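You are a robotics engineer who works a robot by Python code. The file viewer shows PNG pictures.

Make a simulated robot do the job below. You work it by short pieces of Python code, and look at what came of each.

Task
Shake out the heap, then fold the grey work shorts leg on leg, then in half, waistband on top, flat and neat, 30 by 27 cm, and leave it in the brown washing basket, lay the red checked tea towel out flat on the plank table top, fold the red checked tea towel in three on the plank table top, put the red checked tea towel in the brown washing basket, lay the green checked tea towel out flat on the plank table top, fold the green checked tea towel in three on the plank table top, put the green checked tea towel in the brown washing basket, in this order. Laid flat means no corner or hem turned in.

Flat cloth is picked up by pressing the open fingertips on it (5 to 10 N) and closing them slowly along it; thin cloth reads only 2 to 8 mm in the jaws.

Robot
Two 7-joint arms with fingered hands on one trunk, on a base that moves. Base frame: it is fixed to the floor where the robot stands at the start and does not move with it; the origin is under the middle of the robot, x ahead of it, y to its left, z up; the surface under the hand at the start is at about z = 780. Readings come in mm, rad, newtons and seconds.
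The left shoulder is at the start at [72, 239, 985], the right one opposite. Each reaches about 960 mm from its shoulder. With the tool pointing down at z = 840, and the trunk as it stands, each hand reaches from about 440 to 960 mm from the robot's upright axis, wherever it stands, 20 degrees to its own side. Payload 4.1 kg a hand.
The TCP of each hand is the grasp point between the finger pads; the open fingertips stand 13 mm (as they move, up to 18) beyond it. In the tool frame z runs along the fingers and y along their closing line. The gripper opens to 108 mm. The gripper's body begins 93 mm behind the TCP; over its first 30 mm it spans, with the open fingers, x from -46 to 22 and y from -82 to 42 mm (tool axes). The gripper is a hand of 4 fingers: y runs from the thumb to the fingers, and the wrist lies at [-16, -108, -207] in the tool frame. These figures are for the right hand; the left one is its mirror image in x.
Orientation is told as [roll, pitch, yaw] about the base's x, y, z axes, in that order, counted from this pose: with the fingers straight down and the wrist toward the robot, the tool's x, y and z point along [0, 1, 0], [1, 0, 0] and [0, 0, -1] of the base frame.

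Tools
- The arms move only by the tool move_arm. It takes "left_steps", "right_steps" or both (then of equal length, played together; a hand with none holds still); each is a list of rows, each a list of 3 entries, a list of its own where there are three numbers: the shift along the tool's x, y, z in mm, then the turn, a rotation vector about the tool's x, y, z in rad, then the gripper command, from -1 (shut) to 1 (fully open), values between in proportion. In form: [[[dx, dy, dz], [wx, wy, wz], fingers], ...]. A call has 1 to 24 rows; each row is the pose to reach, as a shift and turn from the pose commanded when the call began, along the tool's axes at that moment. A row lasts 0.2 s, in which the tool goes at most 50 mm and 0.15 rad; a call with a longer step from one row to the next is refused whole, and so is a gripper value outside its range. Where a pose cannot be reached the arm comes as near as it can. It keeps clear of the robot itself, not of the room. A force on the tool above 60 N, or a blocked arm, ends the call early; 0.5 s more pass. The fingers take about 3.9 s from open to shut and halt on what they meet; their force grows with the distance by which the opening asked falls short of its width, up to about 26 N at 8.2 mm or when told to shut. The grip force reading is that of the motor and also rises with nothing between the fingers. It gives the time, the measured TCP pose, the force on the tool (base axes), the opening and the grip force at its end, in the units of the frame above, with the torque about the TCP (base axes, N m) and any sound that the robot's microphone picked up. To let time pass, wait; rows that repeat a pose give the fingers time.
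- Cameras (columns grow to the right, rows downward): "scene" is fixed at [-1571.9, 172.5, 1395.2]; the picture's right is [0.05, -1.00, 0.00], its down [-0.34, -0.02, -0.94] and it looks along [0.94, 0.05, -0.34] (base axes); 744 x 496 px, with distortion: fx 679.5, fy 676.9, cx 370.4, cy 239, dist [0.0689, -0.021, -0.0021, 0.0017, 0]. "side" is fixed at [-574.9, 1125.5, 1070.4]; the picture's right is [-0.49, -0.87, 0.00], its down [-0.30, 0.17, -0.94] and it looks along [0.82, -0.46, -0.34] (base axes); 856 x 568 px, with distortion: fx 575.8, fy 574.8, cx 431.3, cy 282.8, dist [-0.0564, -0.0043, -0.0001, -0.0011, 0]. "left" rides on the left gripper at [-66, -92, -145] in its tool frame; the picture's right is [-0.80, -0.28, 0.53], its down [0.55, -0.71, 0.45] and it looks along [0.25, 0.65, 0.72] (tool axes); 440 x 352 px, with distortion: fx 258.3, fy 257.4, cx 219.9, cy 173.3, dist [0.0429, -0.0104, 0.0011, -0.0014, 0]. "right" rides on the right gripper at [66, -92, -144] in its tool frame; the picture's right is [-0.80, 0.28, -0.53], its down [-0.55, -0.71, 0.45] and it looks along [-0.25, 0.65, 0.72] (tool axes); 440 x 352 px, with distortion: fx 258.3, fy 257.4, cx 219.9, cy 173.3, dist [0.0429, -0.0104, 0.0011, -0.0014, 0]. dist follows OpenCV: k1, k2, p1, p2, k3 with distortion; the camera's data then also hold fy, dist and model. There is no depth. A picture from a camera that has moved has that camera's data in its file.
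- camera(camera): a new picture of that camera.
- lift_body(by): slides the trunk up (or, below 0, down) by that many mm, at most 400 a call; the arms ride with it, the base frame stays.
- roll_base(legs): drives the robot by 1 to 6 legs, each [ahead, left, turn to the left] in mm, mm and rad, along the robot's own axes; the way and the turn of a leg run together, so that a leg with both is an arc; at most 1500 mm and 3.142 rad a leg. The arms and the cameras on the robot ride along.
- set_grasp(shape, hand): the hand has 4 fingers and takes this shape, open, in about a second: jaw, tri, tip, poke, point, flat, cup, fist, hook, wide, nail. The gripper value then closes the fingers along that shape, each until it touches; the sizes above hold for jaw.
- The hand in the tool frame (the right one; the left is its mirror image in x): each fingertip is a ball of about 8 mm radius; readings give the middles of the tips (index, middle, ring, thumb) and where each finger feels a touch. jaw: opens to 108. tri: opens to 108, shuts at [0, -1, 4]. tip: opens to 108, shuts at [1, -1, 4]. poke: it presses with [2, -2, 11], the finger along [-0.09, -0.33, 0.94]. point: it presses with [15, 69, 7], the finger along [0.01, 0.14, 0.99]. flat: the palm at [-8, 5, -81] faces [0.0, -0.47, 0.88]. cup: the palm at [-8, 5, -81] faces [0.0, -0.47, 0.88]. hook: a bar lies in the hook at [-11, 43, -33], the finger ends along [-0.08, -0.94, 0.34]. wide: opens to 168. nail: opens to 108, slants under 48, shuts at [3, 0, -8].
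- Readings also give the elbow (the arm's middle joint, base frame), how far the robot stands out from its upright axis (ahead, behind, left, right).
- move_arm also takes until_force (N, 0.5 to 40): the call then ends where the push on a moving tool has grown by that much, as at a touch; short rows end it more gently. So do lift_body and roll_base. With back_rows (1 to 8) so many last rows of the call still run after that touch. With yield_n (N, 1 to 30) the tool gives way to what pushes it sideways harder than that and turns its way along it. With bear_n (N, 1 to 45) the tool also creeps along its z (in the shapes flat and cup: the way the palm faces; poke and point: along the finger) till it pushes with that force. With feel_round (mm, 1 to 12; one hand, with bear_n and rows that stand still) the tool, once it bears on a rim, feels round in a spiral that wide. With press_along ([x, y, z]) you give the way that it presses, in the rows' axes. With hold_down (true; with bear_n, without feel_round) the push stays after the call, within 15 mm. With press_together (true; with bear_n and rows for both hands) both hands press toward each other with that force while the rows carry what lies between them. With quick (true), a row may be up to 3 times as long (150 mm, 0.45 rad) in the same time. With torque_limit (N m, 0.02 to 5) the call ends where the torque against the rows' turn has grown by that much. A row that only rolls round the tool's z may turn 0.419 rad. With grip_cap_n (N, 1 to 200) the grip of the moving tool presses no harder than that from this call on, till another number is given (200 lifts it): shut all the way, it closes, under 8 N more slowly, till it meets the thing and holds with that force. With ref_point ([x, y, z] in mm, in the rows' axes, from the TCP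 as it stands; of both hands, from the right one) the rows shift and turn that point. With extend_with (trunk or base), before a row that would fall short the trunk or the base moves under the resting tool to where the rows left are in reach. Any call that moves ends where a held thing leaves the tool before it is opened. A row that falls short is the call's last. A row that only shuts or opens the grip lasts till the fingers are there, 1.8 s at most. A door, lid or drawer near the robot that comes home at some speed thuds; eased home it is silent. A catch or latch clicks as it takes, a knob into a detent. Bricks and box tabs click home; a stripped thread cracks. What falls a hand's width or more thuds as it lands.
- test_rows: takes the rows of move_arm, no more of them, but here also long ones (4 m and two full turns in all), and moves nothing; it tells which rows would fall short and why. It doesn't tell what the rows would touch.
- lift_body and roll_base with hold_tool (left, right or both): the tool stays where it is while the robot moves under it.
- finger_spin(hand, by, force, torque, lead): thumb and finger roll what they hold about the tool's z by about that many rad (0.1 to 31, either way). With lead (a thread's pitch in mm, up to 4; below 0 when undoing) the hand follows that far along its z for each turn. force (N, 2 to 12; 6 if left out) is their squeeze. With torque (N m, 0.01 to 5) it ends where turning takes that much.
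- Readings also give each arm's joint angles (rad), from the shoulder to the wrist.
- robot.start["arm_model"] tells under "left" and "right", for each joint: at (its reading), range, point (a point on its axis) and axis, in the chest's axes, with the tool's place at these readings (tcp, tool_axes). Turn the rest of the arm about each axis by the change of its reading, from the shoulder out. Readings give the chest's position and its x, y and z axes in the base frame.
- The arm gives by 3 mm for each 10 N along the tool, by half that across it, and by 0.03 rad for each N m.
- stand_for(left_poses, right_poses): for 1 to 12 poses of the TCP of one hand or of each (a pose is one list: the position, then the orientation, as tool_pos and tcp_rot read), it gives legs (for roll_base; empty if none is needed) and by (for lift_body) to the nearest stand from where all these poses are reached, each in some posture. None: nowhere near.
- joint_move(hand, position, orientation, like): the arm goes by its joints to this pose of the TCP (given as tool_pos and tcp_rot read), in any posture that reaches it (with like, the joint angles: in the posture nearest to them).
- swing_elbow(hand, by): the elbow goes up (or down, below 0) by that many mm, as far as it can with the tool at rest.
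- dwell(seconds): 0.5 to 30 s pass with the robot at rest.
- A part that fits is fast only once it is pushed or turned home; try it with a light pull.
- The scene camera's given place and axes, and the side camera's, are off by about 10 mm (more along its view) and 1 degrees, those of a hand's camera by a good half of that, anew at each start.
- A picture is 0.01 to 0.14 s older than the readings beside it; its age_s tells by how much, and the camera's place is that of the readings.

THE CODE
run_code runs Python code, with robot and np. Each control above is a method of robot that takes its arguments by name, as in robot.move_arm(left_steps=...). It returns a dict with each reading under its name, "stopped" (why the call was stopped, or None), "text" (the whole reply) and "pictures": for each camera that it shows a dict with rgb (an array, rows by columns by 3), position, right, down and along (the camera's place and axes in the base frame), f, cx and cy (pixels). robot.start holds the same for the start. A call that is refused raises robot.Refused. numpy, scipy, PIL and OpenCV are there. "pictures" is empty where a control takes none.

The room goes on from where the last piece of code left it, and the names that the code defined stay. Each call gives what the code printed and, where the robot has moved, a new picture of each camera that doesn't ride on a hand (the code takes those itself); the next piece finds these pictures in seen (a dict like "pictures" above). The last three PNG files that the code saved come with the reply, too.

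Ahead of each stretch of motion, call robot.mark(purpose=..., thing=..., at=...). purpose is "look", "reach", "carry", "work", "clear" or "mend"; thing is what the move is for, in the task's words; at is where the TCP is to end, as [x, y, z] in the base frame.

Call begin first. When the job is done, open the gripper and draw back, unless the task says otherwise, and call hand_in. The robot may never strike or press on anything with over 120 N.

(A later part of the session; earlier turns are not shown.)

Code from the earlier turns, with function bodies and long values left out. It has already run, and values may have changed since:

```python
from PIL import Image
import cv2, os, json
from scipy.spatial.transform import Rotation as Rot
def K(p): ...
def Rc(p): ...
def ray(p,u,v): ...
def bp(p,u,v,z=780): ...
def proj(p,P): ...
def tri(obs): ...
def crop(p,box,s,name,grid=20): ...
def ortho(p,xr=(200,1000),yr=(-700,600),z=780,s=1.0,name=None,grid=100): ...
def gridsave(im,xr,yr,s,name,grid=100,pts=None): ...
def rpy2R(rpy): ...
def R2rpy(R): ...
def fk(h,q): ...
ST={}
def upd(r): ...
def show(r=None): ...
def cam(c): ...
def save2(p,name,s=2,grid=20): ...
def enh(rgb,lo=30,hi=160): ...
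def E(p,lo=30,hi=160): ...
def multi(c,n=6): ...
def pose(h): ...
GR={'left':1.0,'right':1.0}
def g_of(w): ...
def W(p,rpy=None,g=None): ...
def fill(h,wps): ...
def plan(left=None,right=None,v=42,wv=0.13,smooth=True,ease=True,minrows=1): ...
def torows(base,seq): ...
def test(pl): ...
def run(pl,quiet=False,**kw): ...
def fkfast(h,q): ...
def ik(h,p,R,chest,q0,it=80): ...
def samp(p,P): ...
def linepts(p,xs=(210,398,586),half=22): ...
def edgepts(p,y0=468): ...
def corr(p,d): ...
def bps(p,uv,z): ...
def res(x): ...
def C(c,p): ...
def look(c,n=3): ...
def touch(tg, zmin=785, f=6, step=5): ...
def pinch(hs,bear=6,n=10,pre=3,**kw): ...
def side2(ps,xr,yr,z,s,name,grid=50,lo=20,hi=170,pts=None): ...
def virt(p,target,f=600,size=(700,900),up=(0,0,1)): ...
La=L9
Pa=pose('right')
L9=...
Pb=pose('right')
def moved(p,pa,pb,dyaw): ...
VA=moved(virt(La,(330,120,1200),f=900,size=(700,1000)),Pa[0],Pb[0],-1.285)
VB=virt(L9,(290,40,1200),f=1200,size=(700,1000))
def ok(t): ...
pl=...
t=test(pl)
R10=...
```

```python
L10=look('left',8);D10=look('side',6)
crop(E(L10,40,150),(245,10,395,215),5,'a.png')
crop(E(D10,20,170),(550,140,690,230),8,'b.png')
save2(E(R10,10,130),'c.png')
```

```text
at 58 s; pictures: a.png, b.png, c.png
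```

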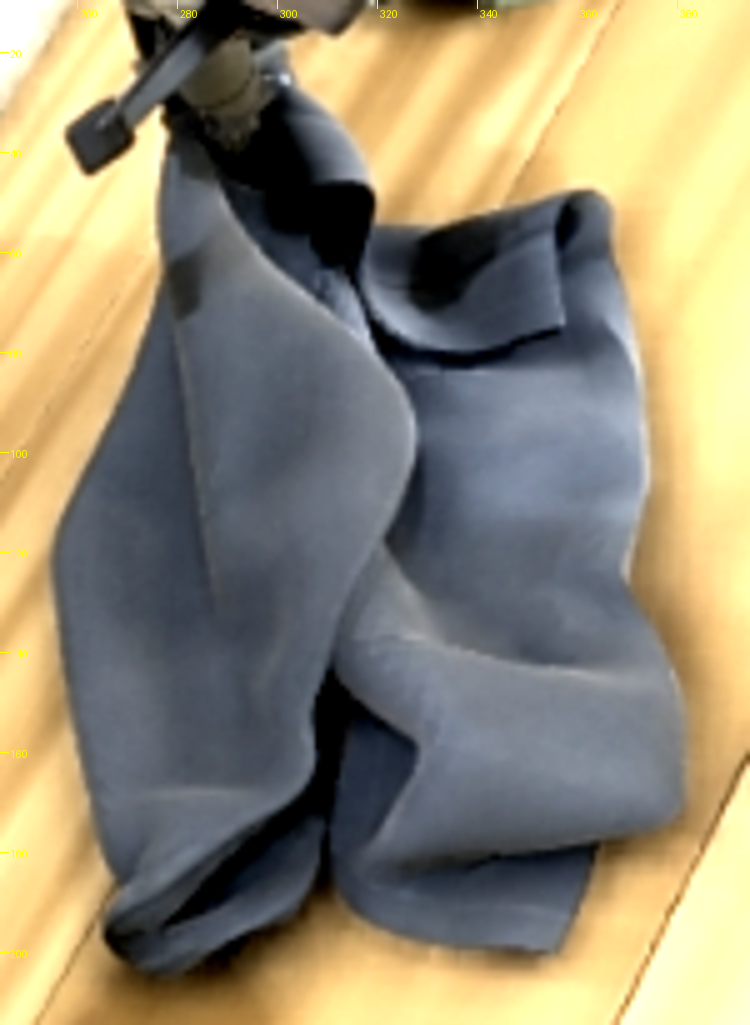

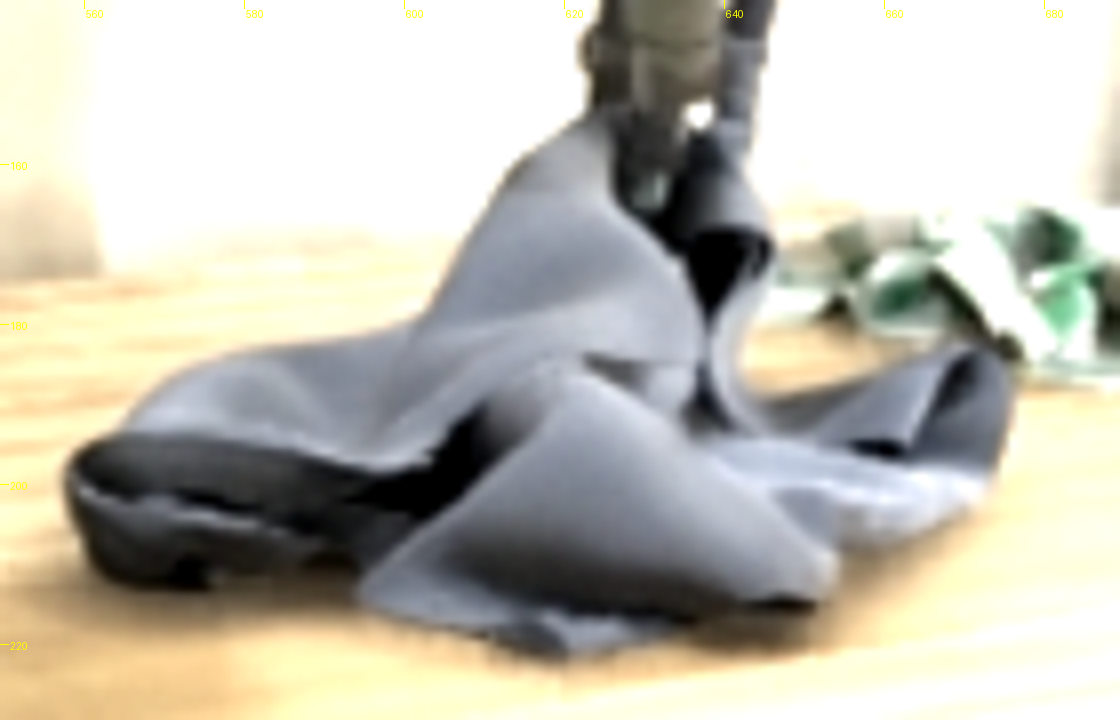

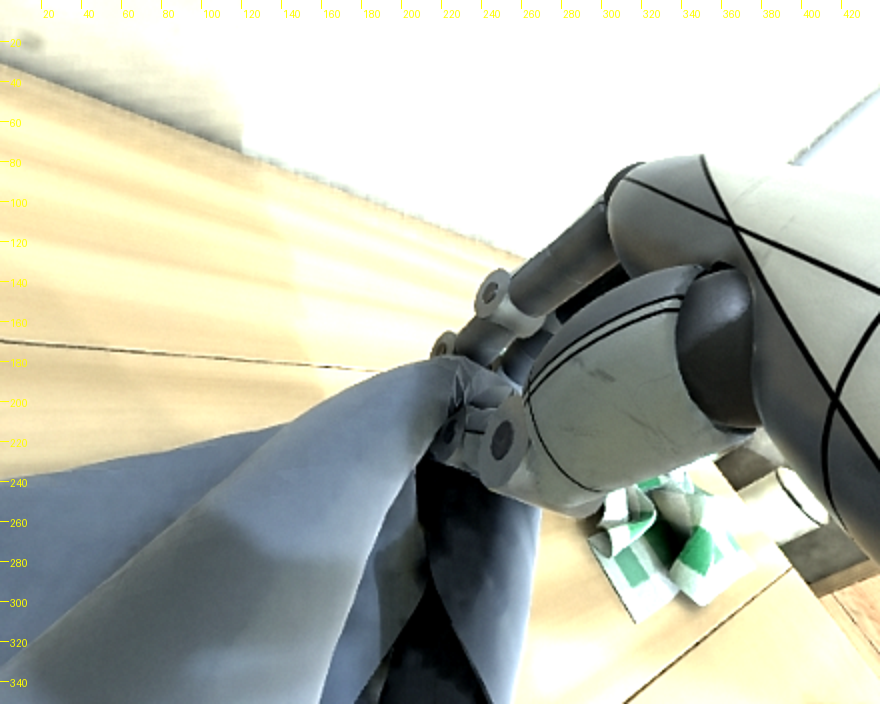

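```python
print(tri([(L10,357,75),(D10,662.5,195.5)]),tri([(L10,360,49),(D10,670,183)]),tri([(L10,356,199),(D10,620,221)]))
robot.mark(purpose='clear',thing='grey work shorts',at=[505,-105,825])
pl=plan(right=[W((505,-108,822),(0,-0.2,-0.55))],v=20)
p,R,_=pl['right'][-1]
pl['right']+=[(p,R,g_of(55))]
t=test(pl)
if ok(t):
    run(pl)
    robot.mark(purpose='reach',thing='grey work shorts',at=[270,-90,930])
    pl=plan(right=[W((505,-115,900),(0,-0.2,-0.45)),W((400,-120,950),(0,-0.2,-0.1)),W((270,-90,940),(0,-0.2,0.2))])
    t=test(pl)
    if ok(t):
        run(pl)
        L11=look('left',5);R11=look('right',5);D11=look('side',4)
        crop(E(L11,40,150),(245,10,395,215),5,'a.png');save2(E(R11,20,170),'b.png',3)
```

```text
(array([328.24642306, -21.52954838, 803.14104395]), [2.620340242532727, 2.620340242532864]) (array([337.02310519, -58.36134317, 829.39568505]), [5.190687695218123, 5.190687695218323]) (array([232.91779922, 218.88721615, 788.66472879]), [4.364453436178521, 4.364453436178752])
TEST 3 rows: every row is in reach
right fingertips at the last pose, as now bent (base frame): [[520.0, -105.0, 819.0], [509.0, -122.0, 819.0], [492.0, -132.0, 822.0], [503.0, -105.0, 821.0]]
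t 59.3 stopped None base [-303.5, 98.2, -0.001] chest [-297.1, 98.7, 1199.3]
  left [209.7, 359.3, 1090.7] [-0.004, 0.0, -0.602] F [1.7, -1.5, 1.6] w 103.5 gf 0.1 elb [-78.0, 693.0, 1199.0] q [0.75, 1.42, -0.41, 2.45, 1.41, -1.25, 0.61]
  right [504.7, -108.5, 822.5] [-0.004, -0.199, -0.553] F [1.1, 1.3, 1.3] w 54.2 gf 0.1 elb [171.0, -181.0, 1239.0] q [1.62, 0.5, -2.17, 1.04, -2.03, 0.87, -1.25]
NOTE ["right joints allow a turn about the tool's z of: [1.047, -0.873]"]
TEST 9 rows: every row is in reach
right fingertips at the last pose, as now bent (base frame): [[302.0, -75.0, 942.0], [306.0, -93.0, 942.0], [309.0, -112.0, 946.0], [236.0, -101.0, 929.0]]
t 61.7 stopped None base [-303.5, 98.2, -0.001] chest [-298.2, 97.8, 1199.3]
  left [209.7, 358.7, 1090.9] [-0.002, 0.0, -0.602] F [1.4, -0.6, 1.3] w 103.5 gf 0.1 elb [-77.0, 693.0, 1198.0] q [0.75, 1.42, -0.41, 2.44, 1.41, -1.25, 0.61]
  right [269.2, -91.3, 939.5] [-0.002, -0.202, 0.206] F [0.0, 2.7, -0.1] w 54.7 gf 0.0 elb [65.0, -364.0, 1361.0] q [1.84, 1.12, -2.05, 2.22, -2.62, 0.86, -1.29]
NOTE ["right joints allow a turn about the tool's z of: [5.411, -1.745]"]
at 62 s; pictures: scene, side, a.png, b.png
```

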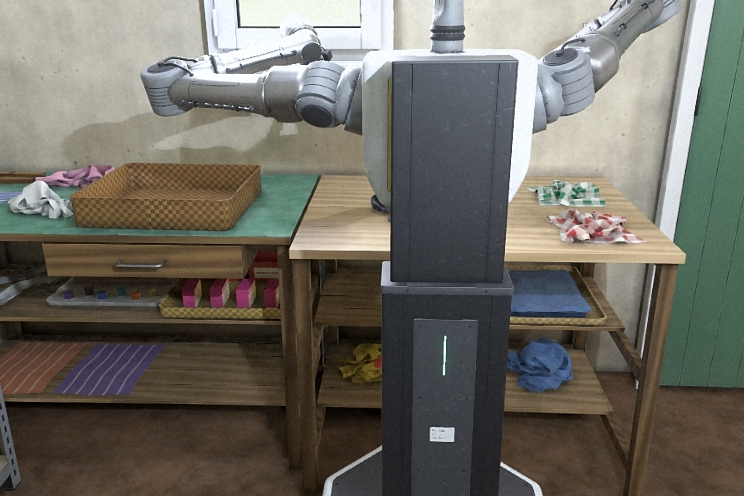

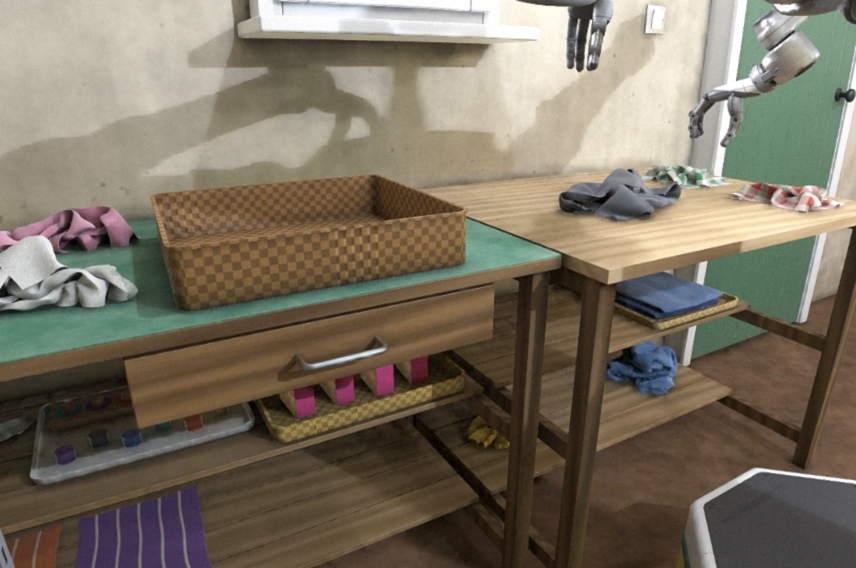

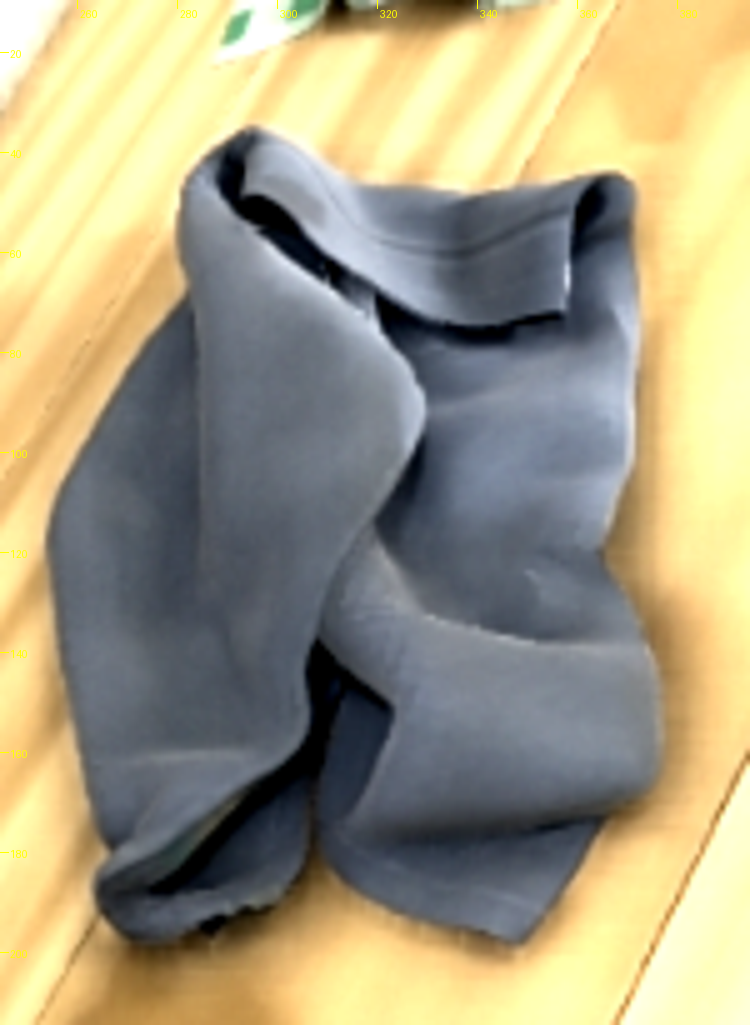

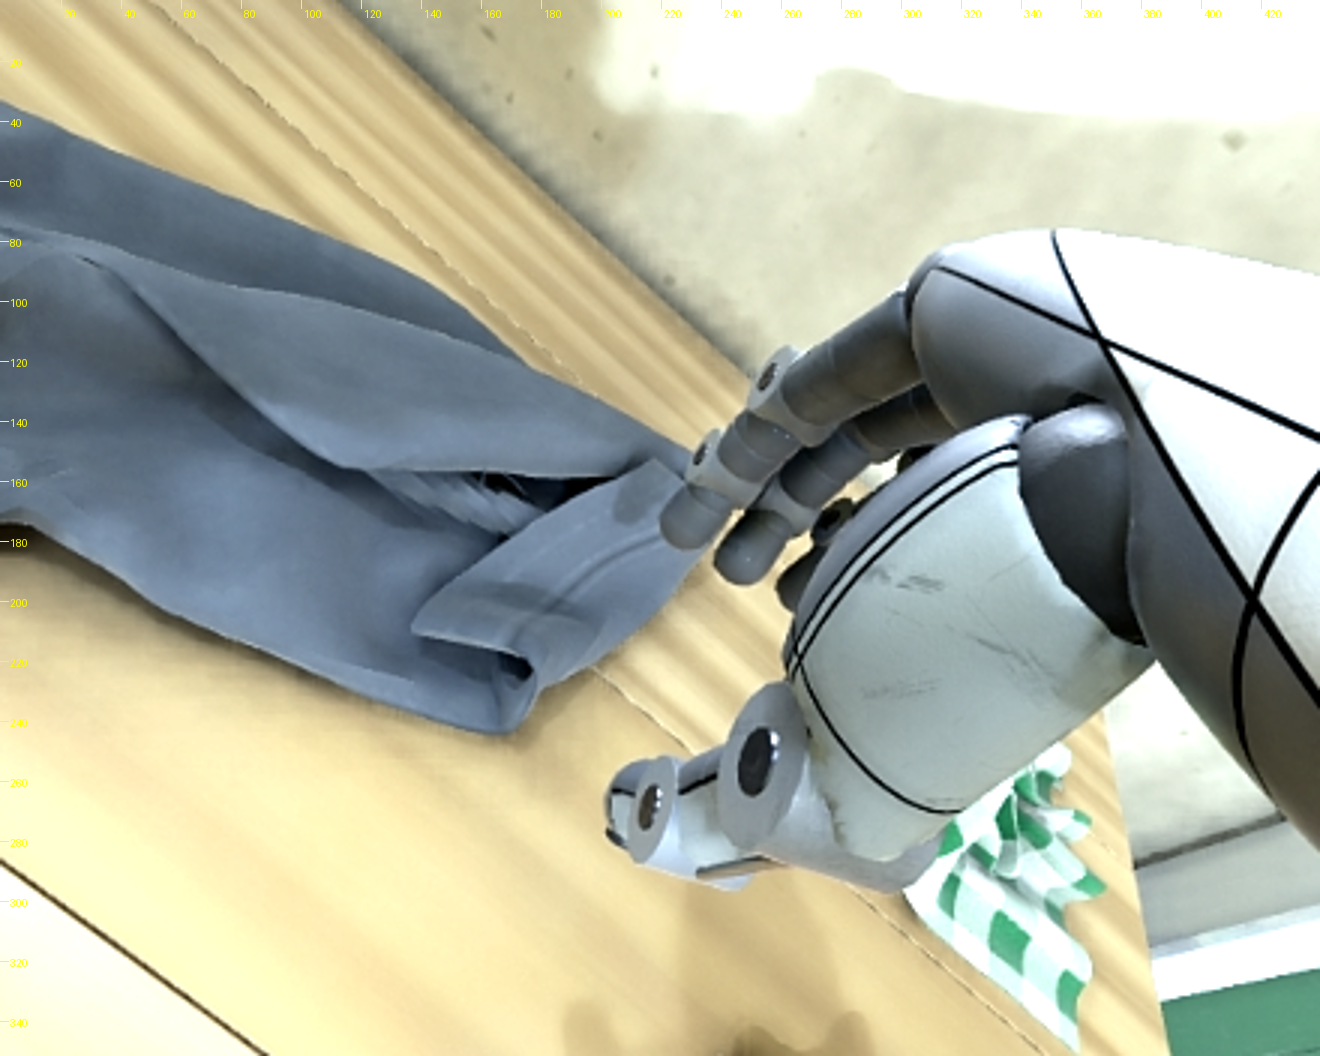

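```python
print('C1',tri([(L11,357.5,72),(R11,137,209.5)]));print('C2',tri([(L11,293,48),(R11,217,153)]))
print('C1 seam',tri([(L11,358.5,52),(R11,173,218)]))
print('fold',tri([(L11,370,46),(R11,170,243)]))
print('bulge',tri([(L11,329,92),(R11,110,154)]))
crop(E(R11,60,150),(90,120,250,260),7,'a.png')
ortho(E(L11,40,150),(170,580),(-170,300),z=805,s=2.4,name='b.png',grid=50)
crop(E(D11,20,170),(550,150,690,230),8,'c.png')
```

```text
C1 (array([330.09708438, -34.92017587, 799.10890311]), [0.5619689244915167, 0.5619689244916364])
C2 (array([478.79627582, -64.95512302, 838.49469517]), [2.0121313177538265, 2.012131317753975])
C1 seam (array([342.95505038, -73.49635016, 812.34680387]), [0.23105431997861708, 0.23105431997856318])
fold (array([324.6086782 , -90.02934379, 806.00826699]), [5.754799822049014, 5.754799822048926])
bulge (array([352.79103254,  31.94244063, 817.394527  ]), [0.6287549879509743, 0.6287549879511278])
at 62 s; pictures: a.png, b.png, c.png
```

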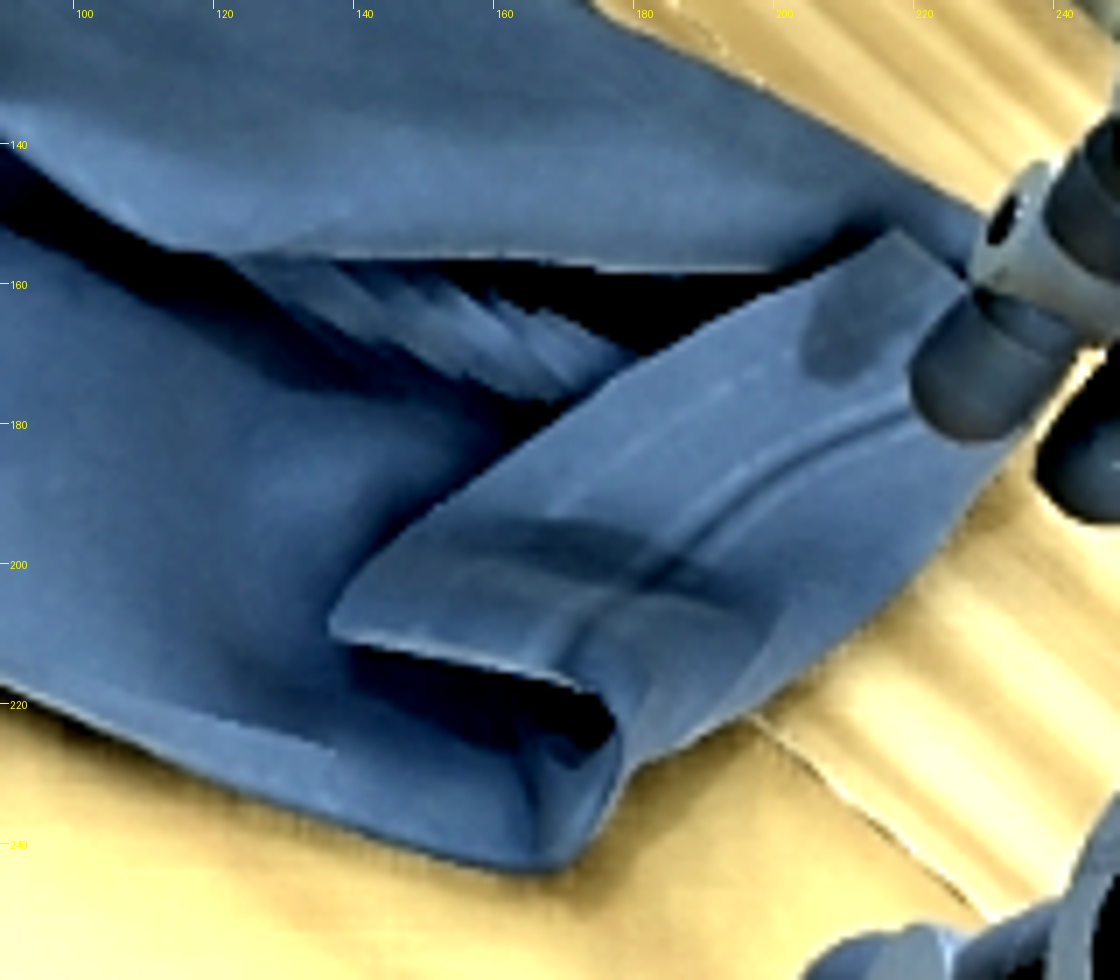

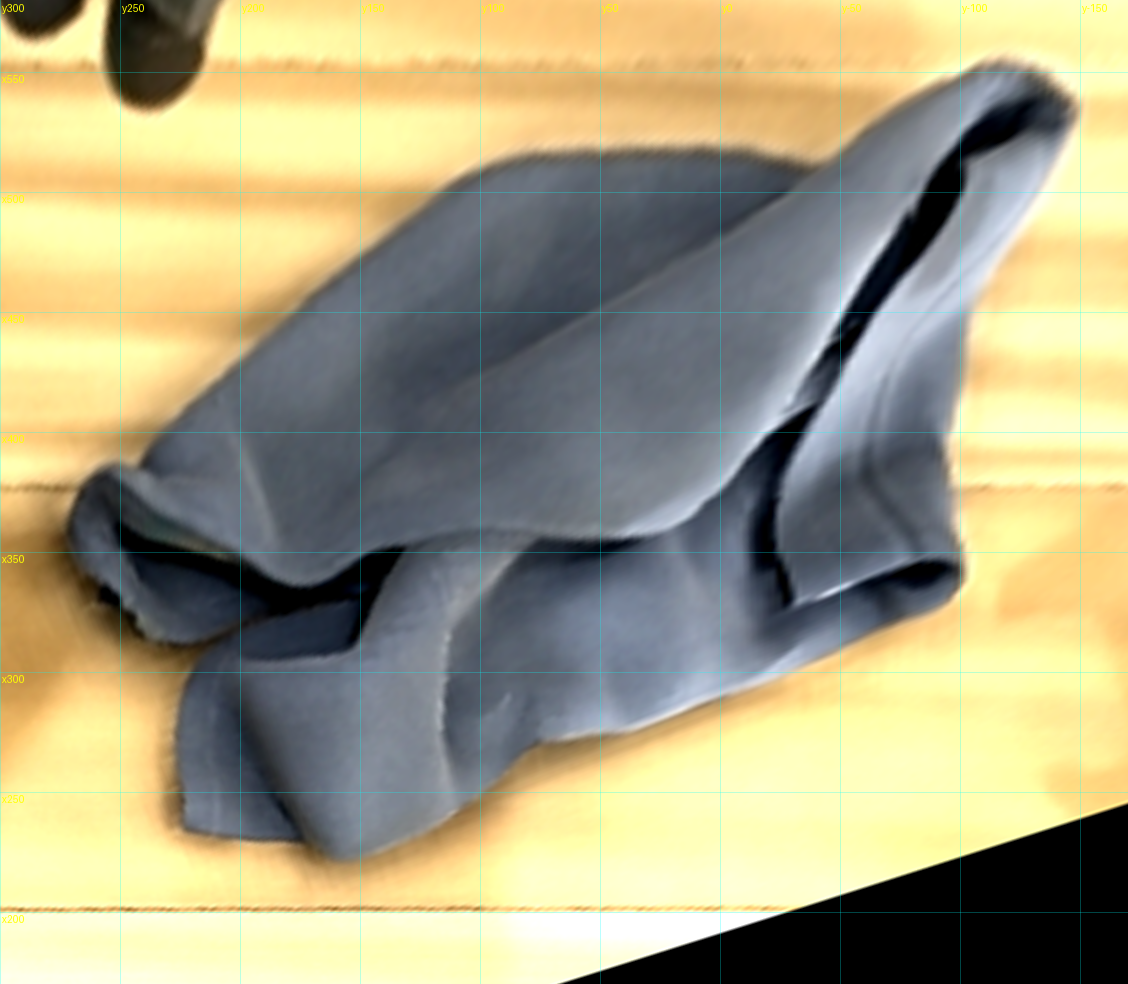

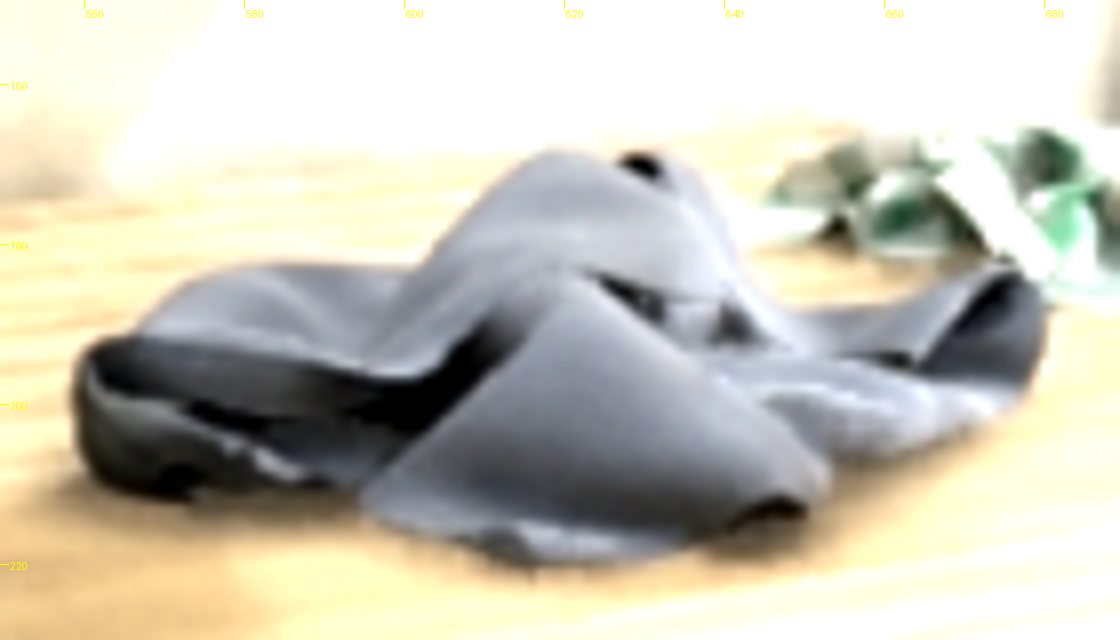

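```python
def tcp_for(tip_world,rpy,tip_tool): return np.array(tip_world,float)-rpy2R(rpy)@np.array(tip_tool,float)
rp=(0,-0.7,0.32);th=(-2,-31,2.5)
A0=tcp_for((318,-70,850),rp,th);A1=tcp_for((328,-66,798),rp,th);A2=tcp_for((354,-57,797),rp,th)
print(A0.round(),A1.round(),A2.round())
pl=plan(right=[W(A0,rp,g_of(45)),W(A1,rp),W(A2,rp)],v=30)
t=test(pl)
for q0 in([0.6,0.7,-0.8,1.9,0.0,-0.7,1.2],[0.8,0.8,-1,1.8,0.5,-0.6,0.8]):
    q,e=ik('right',A2,rpy2R(rp),np.array(ST['chest position']),q0);print(q.round(2),e,(fkfast('right',q)[2]+ST['chest position']).round().tolist())
```

```text
[338. -61. 872.] [348. -57. 820.] [374. -48. 819.]
TEST 8 rows: every row is in reach
right fingertips at the last pose, as now bent (base frame): [[400.0, -30.0, 839.0], [406.0, -47.0, 838.0], [410.0, -66.0, 842.0], [351.0, -58.0, 793.0]]
[ 0.26  0.54 -0.68  1.71 -0.48 -0.46  1.11] 3.755682839802817e-13 [[-231.0, -70.0, 1200.0], [-226.0, -143.0, 1200.0], [-197.0, -201.0, 1105.0], [-104.0, -316.0, 879.0], [-14.0, -258.0, 852.0], [174.0, -132.0, 907.0], [225.0, -115.0, 895.0]]
[ 0.23  0.49 -0.63  1.72 -0.42 -0.46  0.98] 3.3720244917230025e-13 [[-231.0, -70.0, 1200.0], [-226.0, -143.0, 1200.0], [-200.0, -196.0, 1101.0], [-113.0, -302.0, 869.0], [-21.0, -245.0, 846.0], [174.0, -132.0, 907.0], [225.0, -115.0, 895.0]]
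at 62 s; pictures: scene, side
```

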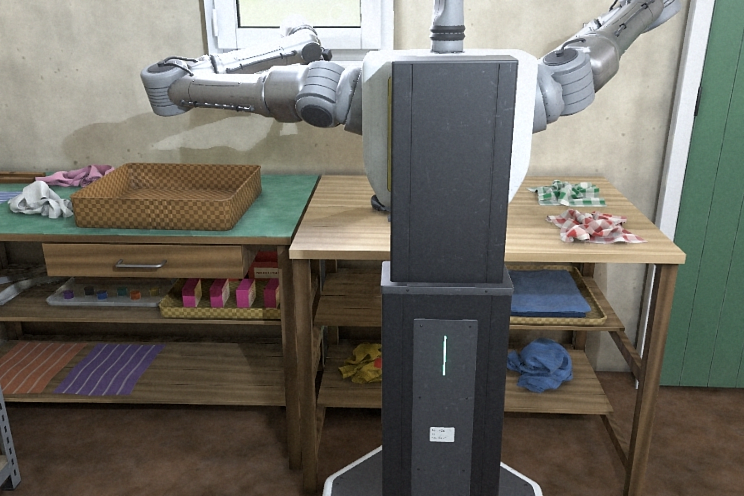

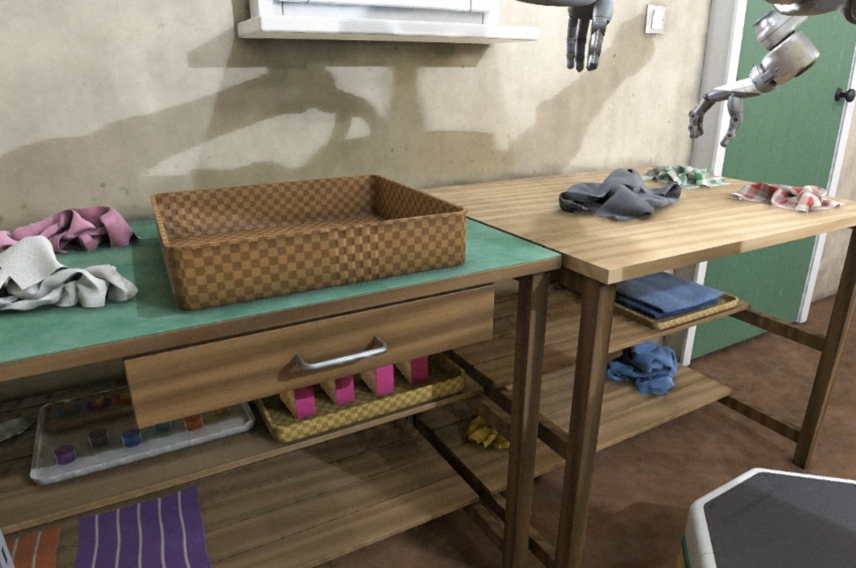

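```python
def links(h):
    c=np.array(ST['chest position']);return (fkfast(h,np.array(ST[h+'_joint angles']))[2]+c).round()
robot.mark(purpose='reach',thing='grey work shorts',at=A2.round().tolist())
A0=tcp_for((316,-70,825),rp,th)
run(plan(right=[W(A0,rp,g_of(45))],v=30))
print(links('right').tolist(),ST['right_fingertips'])
R12=look('right',4);L12=look('left',4)
crop(E(R12,30,160),(120,130,330,340),5,'a.png');crop(E(L12,40,170),(300,10,420,110),7,'b.png')
```

```text
t 64.4 stopped None base [-303.6, 98.2, -0.001] chest [-298.9, 98.2, 1199.9]
  left [209.5, 359.0, 1090.8] [-0.002, 0.0, -0.602] F [0.1, -0.9, 0.7] w 103.5 gf 0.1 elb [-77.0, 692.0, 1199.0] q [0.75, 1.42, -0.42, 2.44, 1.41, -1.25, 0.61]
  right [336.7, -60.9, 846.7] [0.005, -0.702, 0.311] F [1.7, 2.3, -0.6] w 45.0 gf 0.0 elb [-135.0, -341.0, 885.0] q [0.17, 0.58, -0.28, 1.94, -2.86, 0.55, -2.79]
NOTE ["right joints allow a turn about the tool's z of: [0.175, -2.094]"]
[[-232.0, -69.0, 1200.0], [-229.0, -143.0, 1200.0], [-210.0, -205.0, 1106.0], [-136.0, -342.0, 885.0], [-32.0, -306.0, 892.0], [133.0, -147.0, 937.0], [184.0, -131.0, 926.0]] [[9.2, 29.6, 4.4], [-9.9, 30.3, 3.3], [-27.7, 31.5, -0.4], [-2.0, -31.1, 3.3]]
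at 64 s; pictures: scene, side, a.png, b.png
```

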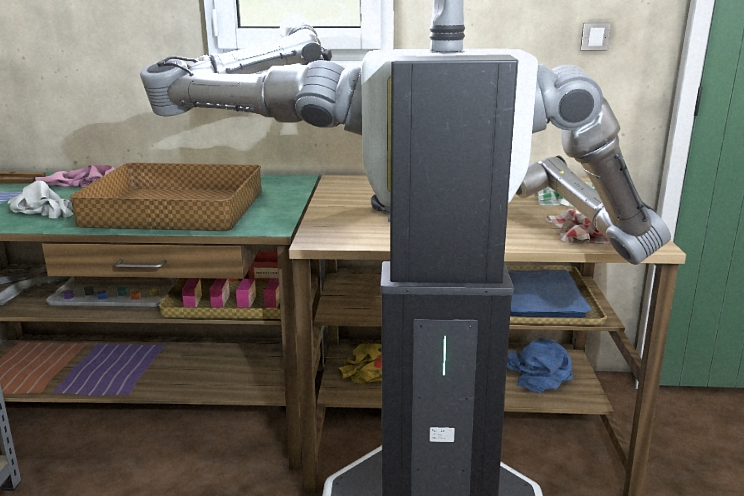

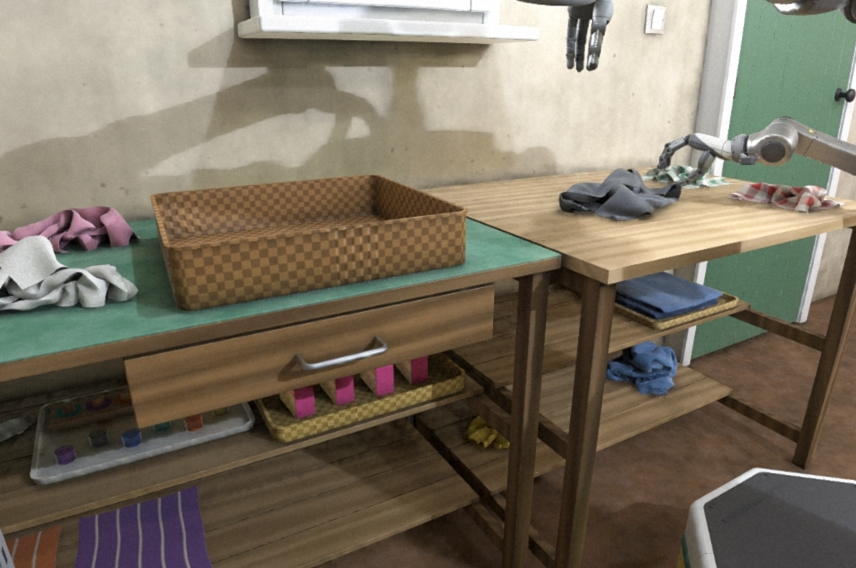

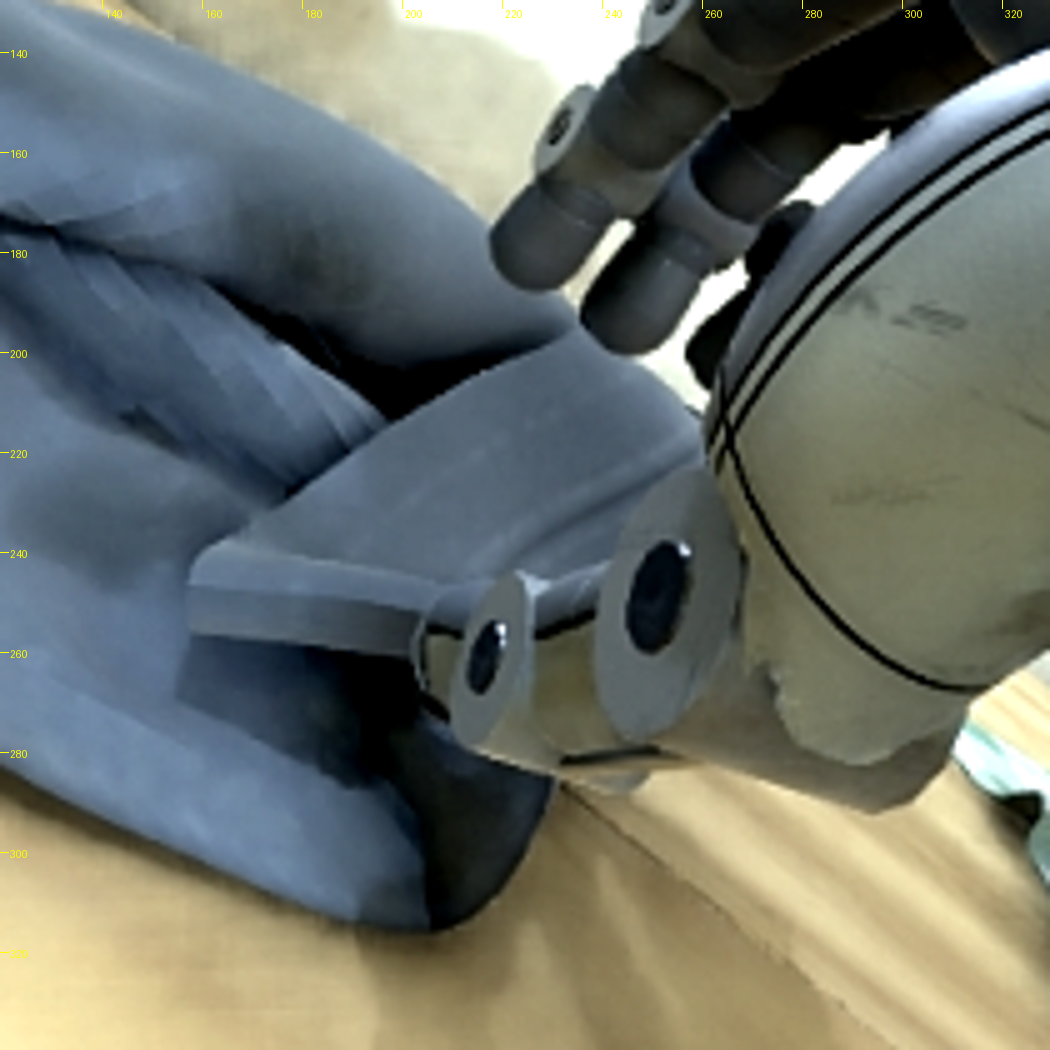

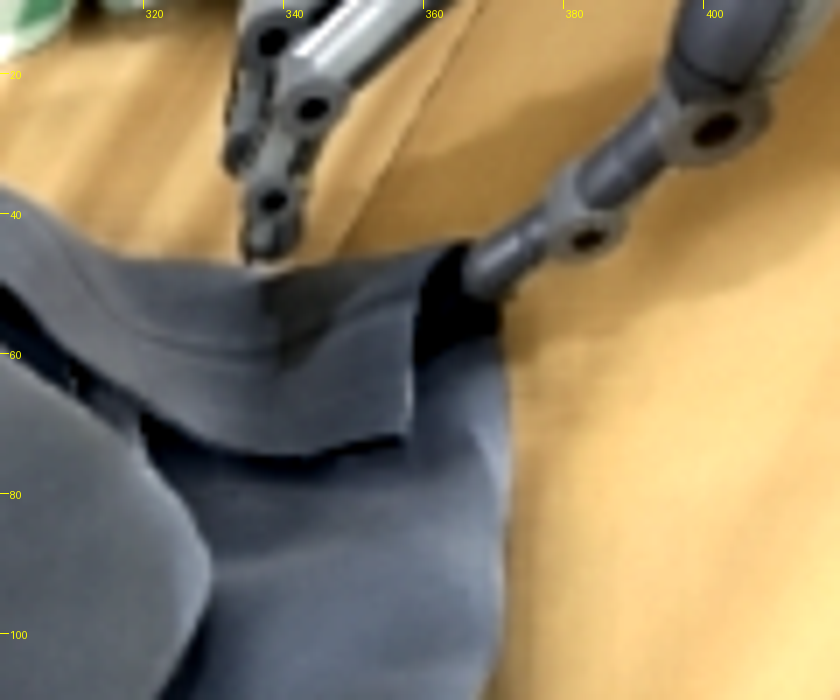

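```python
print('C1 top',tri([(L12,357.5,71.5),(R11,137,209),(R12,157.5,246)]))
print('C1 low',tri([(L12,357.5,72),(R12,157.5,255.5)]))
def on_plane(p,u,v,P0,n):
    d=ray(p,u,v);o=np.array(p['position']);return o+d*np.dot(np.array(P0)-o,n)/np.dot(d,n)
for uv in[(160,256),(180,258),(200,260)]: print(on_plane(R12,*uv,(330,-35,800),(0.95,0.31,0)).round())
print('bottom rim',tri([(R12,203,295),(R11,165,232)]),tri([(R12,205,315),(R11,168,244)]))
P,R=pose('right');print((np.array(ST['right_fingertips'])@R.T+P).round())
```

```text
C1 top (array([329.73983037, -34.60097733, 800.28708948]), [0.7797636634713336, 0.5592872967873815, 0.23985039276984932])
C1 low (array([332.65130102, -38.76535772, 793.82428257]), [1.009026754298324, 1.0090267542984979])
[332. -40. 794.]
[336. -52. 800.]
[340. -65. 806.]
bottom rim (array([338.47163918, -79.8754788 , 787.28955304]), [1.5839421944117547, 1.5839421944117513]) (array([335.1626995 , -91.01461286, 777.89053675]), [0.42838759326001813, 0.4283875932600079])
[[358. -44. 862.]
 [364. -63. 864.]
 [368. -80. 867.]
 [317. -69. 824.]]
at 64 s; pictures: none, as the robot has not moved
```

```python
A1=tcp_for((325,-71,799),rp,th);A2=tcp_for((354,-62,797.5),rp,th)
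run(plan(right=[W(A1,rp),W(A2,rp)],v=10,smooth=False,ease=False))
R13=look('right',2);L13=look('left',2)
crop(E(R13,30,160),(120,130,330,340),4,'a.png');crop(E(L13,40,170),(300,10,420,110),7,'b.png')
```

```text
t 66.4 stopped None base [-303.5, 98.2, -0.001] chest [-298.6, 98.3, 1199.9]
  left [209.5, 359.2, 1090.8] [-0.002, 0.0, -0.602] F [0.1, -0.8, 0.7] w 103.5 gf 0.0 elb [-77.0, 693.0, 1199.0] q [0.75, 1.42, -0.42, 2.44, 1.41, -1.25, 0.61]
  right [374.7, -52.3, 819.7] [0.005, -0.7, 0.319] F [1.5, 1.5, -0.8] w 45.0 gf 0.0 elb [-103.0, -329.0, 889.0] q [0.25, 0.56, -0.34, 1.77, -2.87, 0.46, -2.78]
NOTE ["right joints allow a turn about the tool's z of: [0.175, -2.094]"]
at 67 s; pictures: scene, side, a.png, b.png
```

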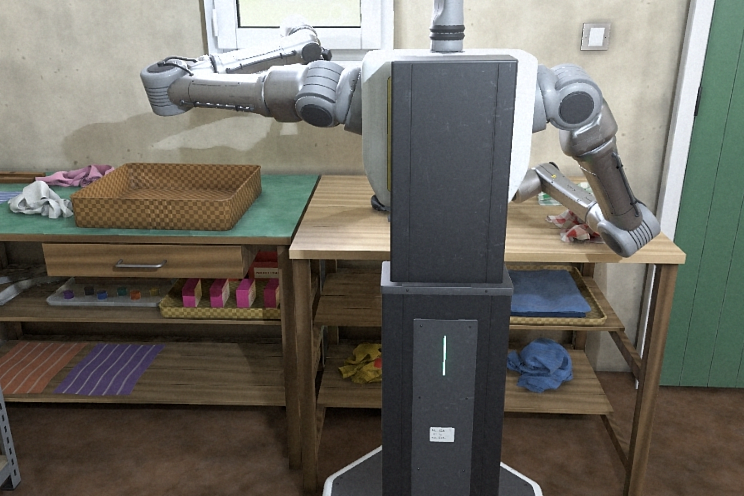

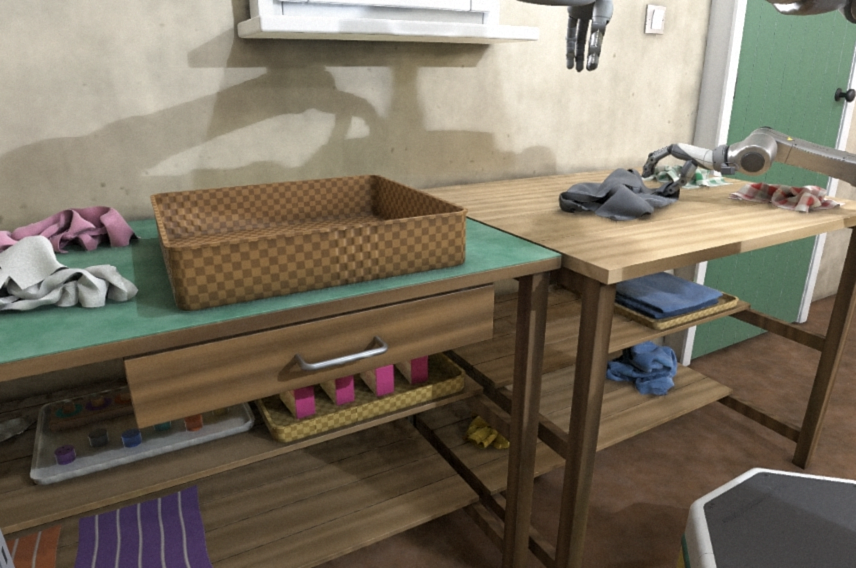

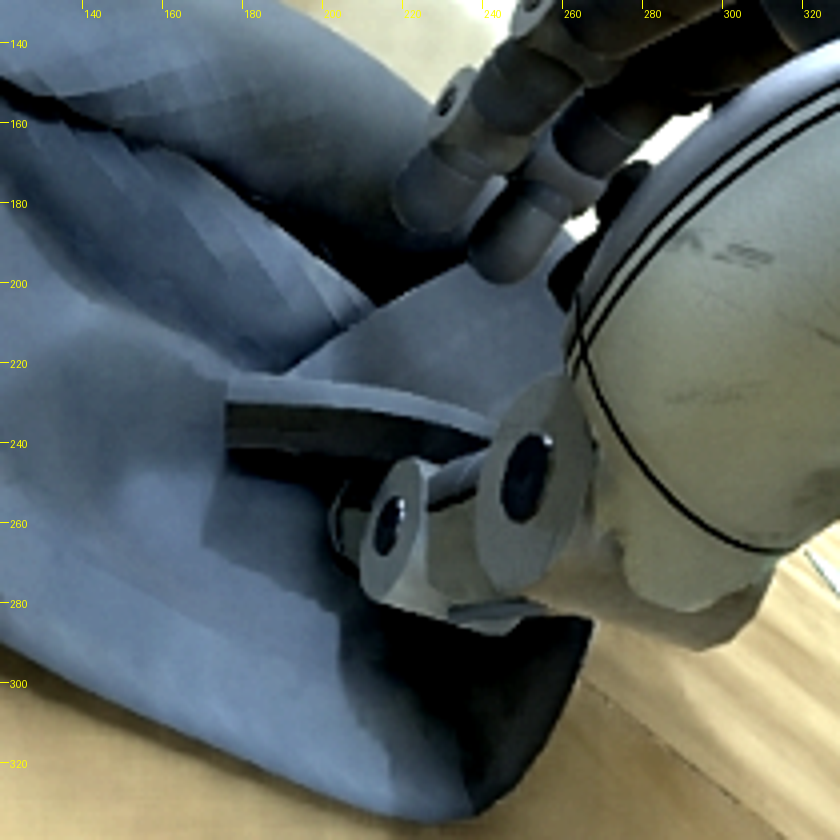

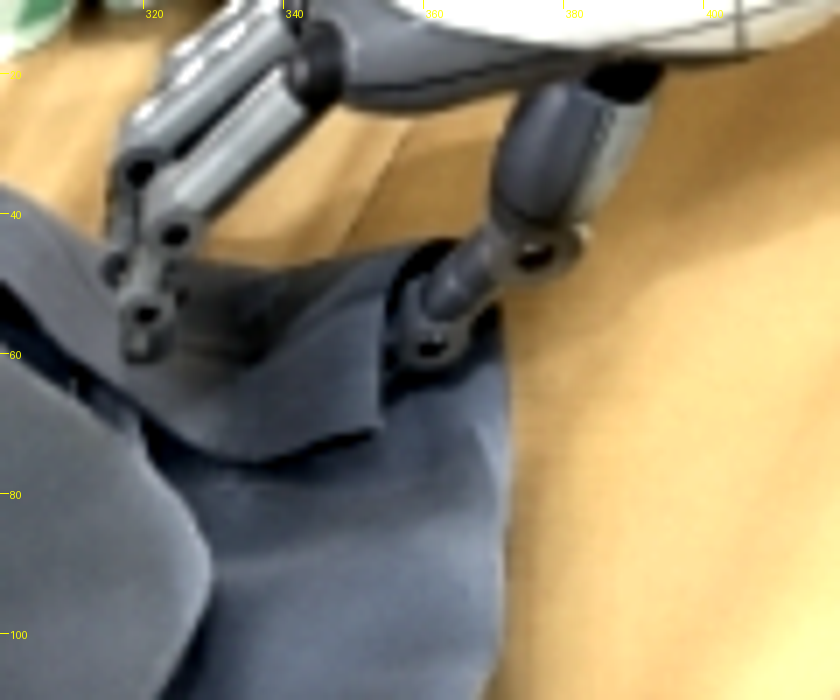

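```python
p,R=pose('right')
gs=np.linspace(GR['right'],-1,7)[1:]
seq=[(p+np.array([7.6,3,0])*min(1,(i+1)/2),R,g) for i,g in enumerate(gs)];seq.append(seq[-1])
run({'right':seq});print(ST['right_fingertips'])
R13=look('right',2);L13=look('left',2)
crop(E(R13,30,160),(120,130,330,340),4,'a.png');crop(E(L13,40,170),(300,10,420,110),7,'b.png')
```

```text
t 69.9 stopped None base [-303.5, 98.2, -0.001] chest [-298.6, 98.3, 1199.9]
  left [209.5, 359.1, 1090.8] [-0.004, -0.002, -0.602] F [0.1, -0.9, 0.6] w 103.5 gf 0.0 elb [-77.0, 693.0, 1199.0] q [0.75, 1.42, -0.42, 2.44, 1.41, -1.25, 0.61]
  right [381.4, -49.6, 819.3] [0.005, -0.7, 0.319] F [1.4, 0.6, -1.4] w 6.1 gf 25.9 elb [-97.0, -327.0, 890.0] q [0.27, 0.56, -0.35, 1.74, -2.88, 0.45, -2.78]
NOTE ["right joints allow a turn about the tool's z of: [0.175, -2.094]"]
[[8.1, 12.2, 3.1], [-10.3, 8.0, 2.7], [-27.2, 6.9, 0.6], [1.4, -3.2, 0.4]]
at 70 s; pictures: scene, side, a.png, b.png
```

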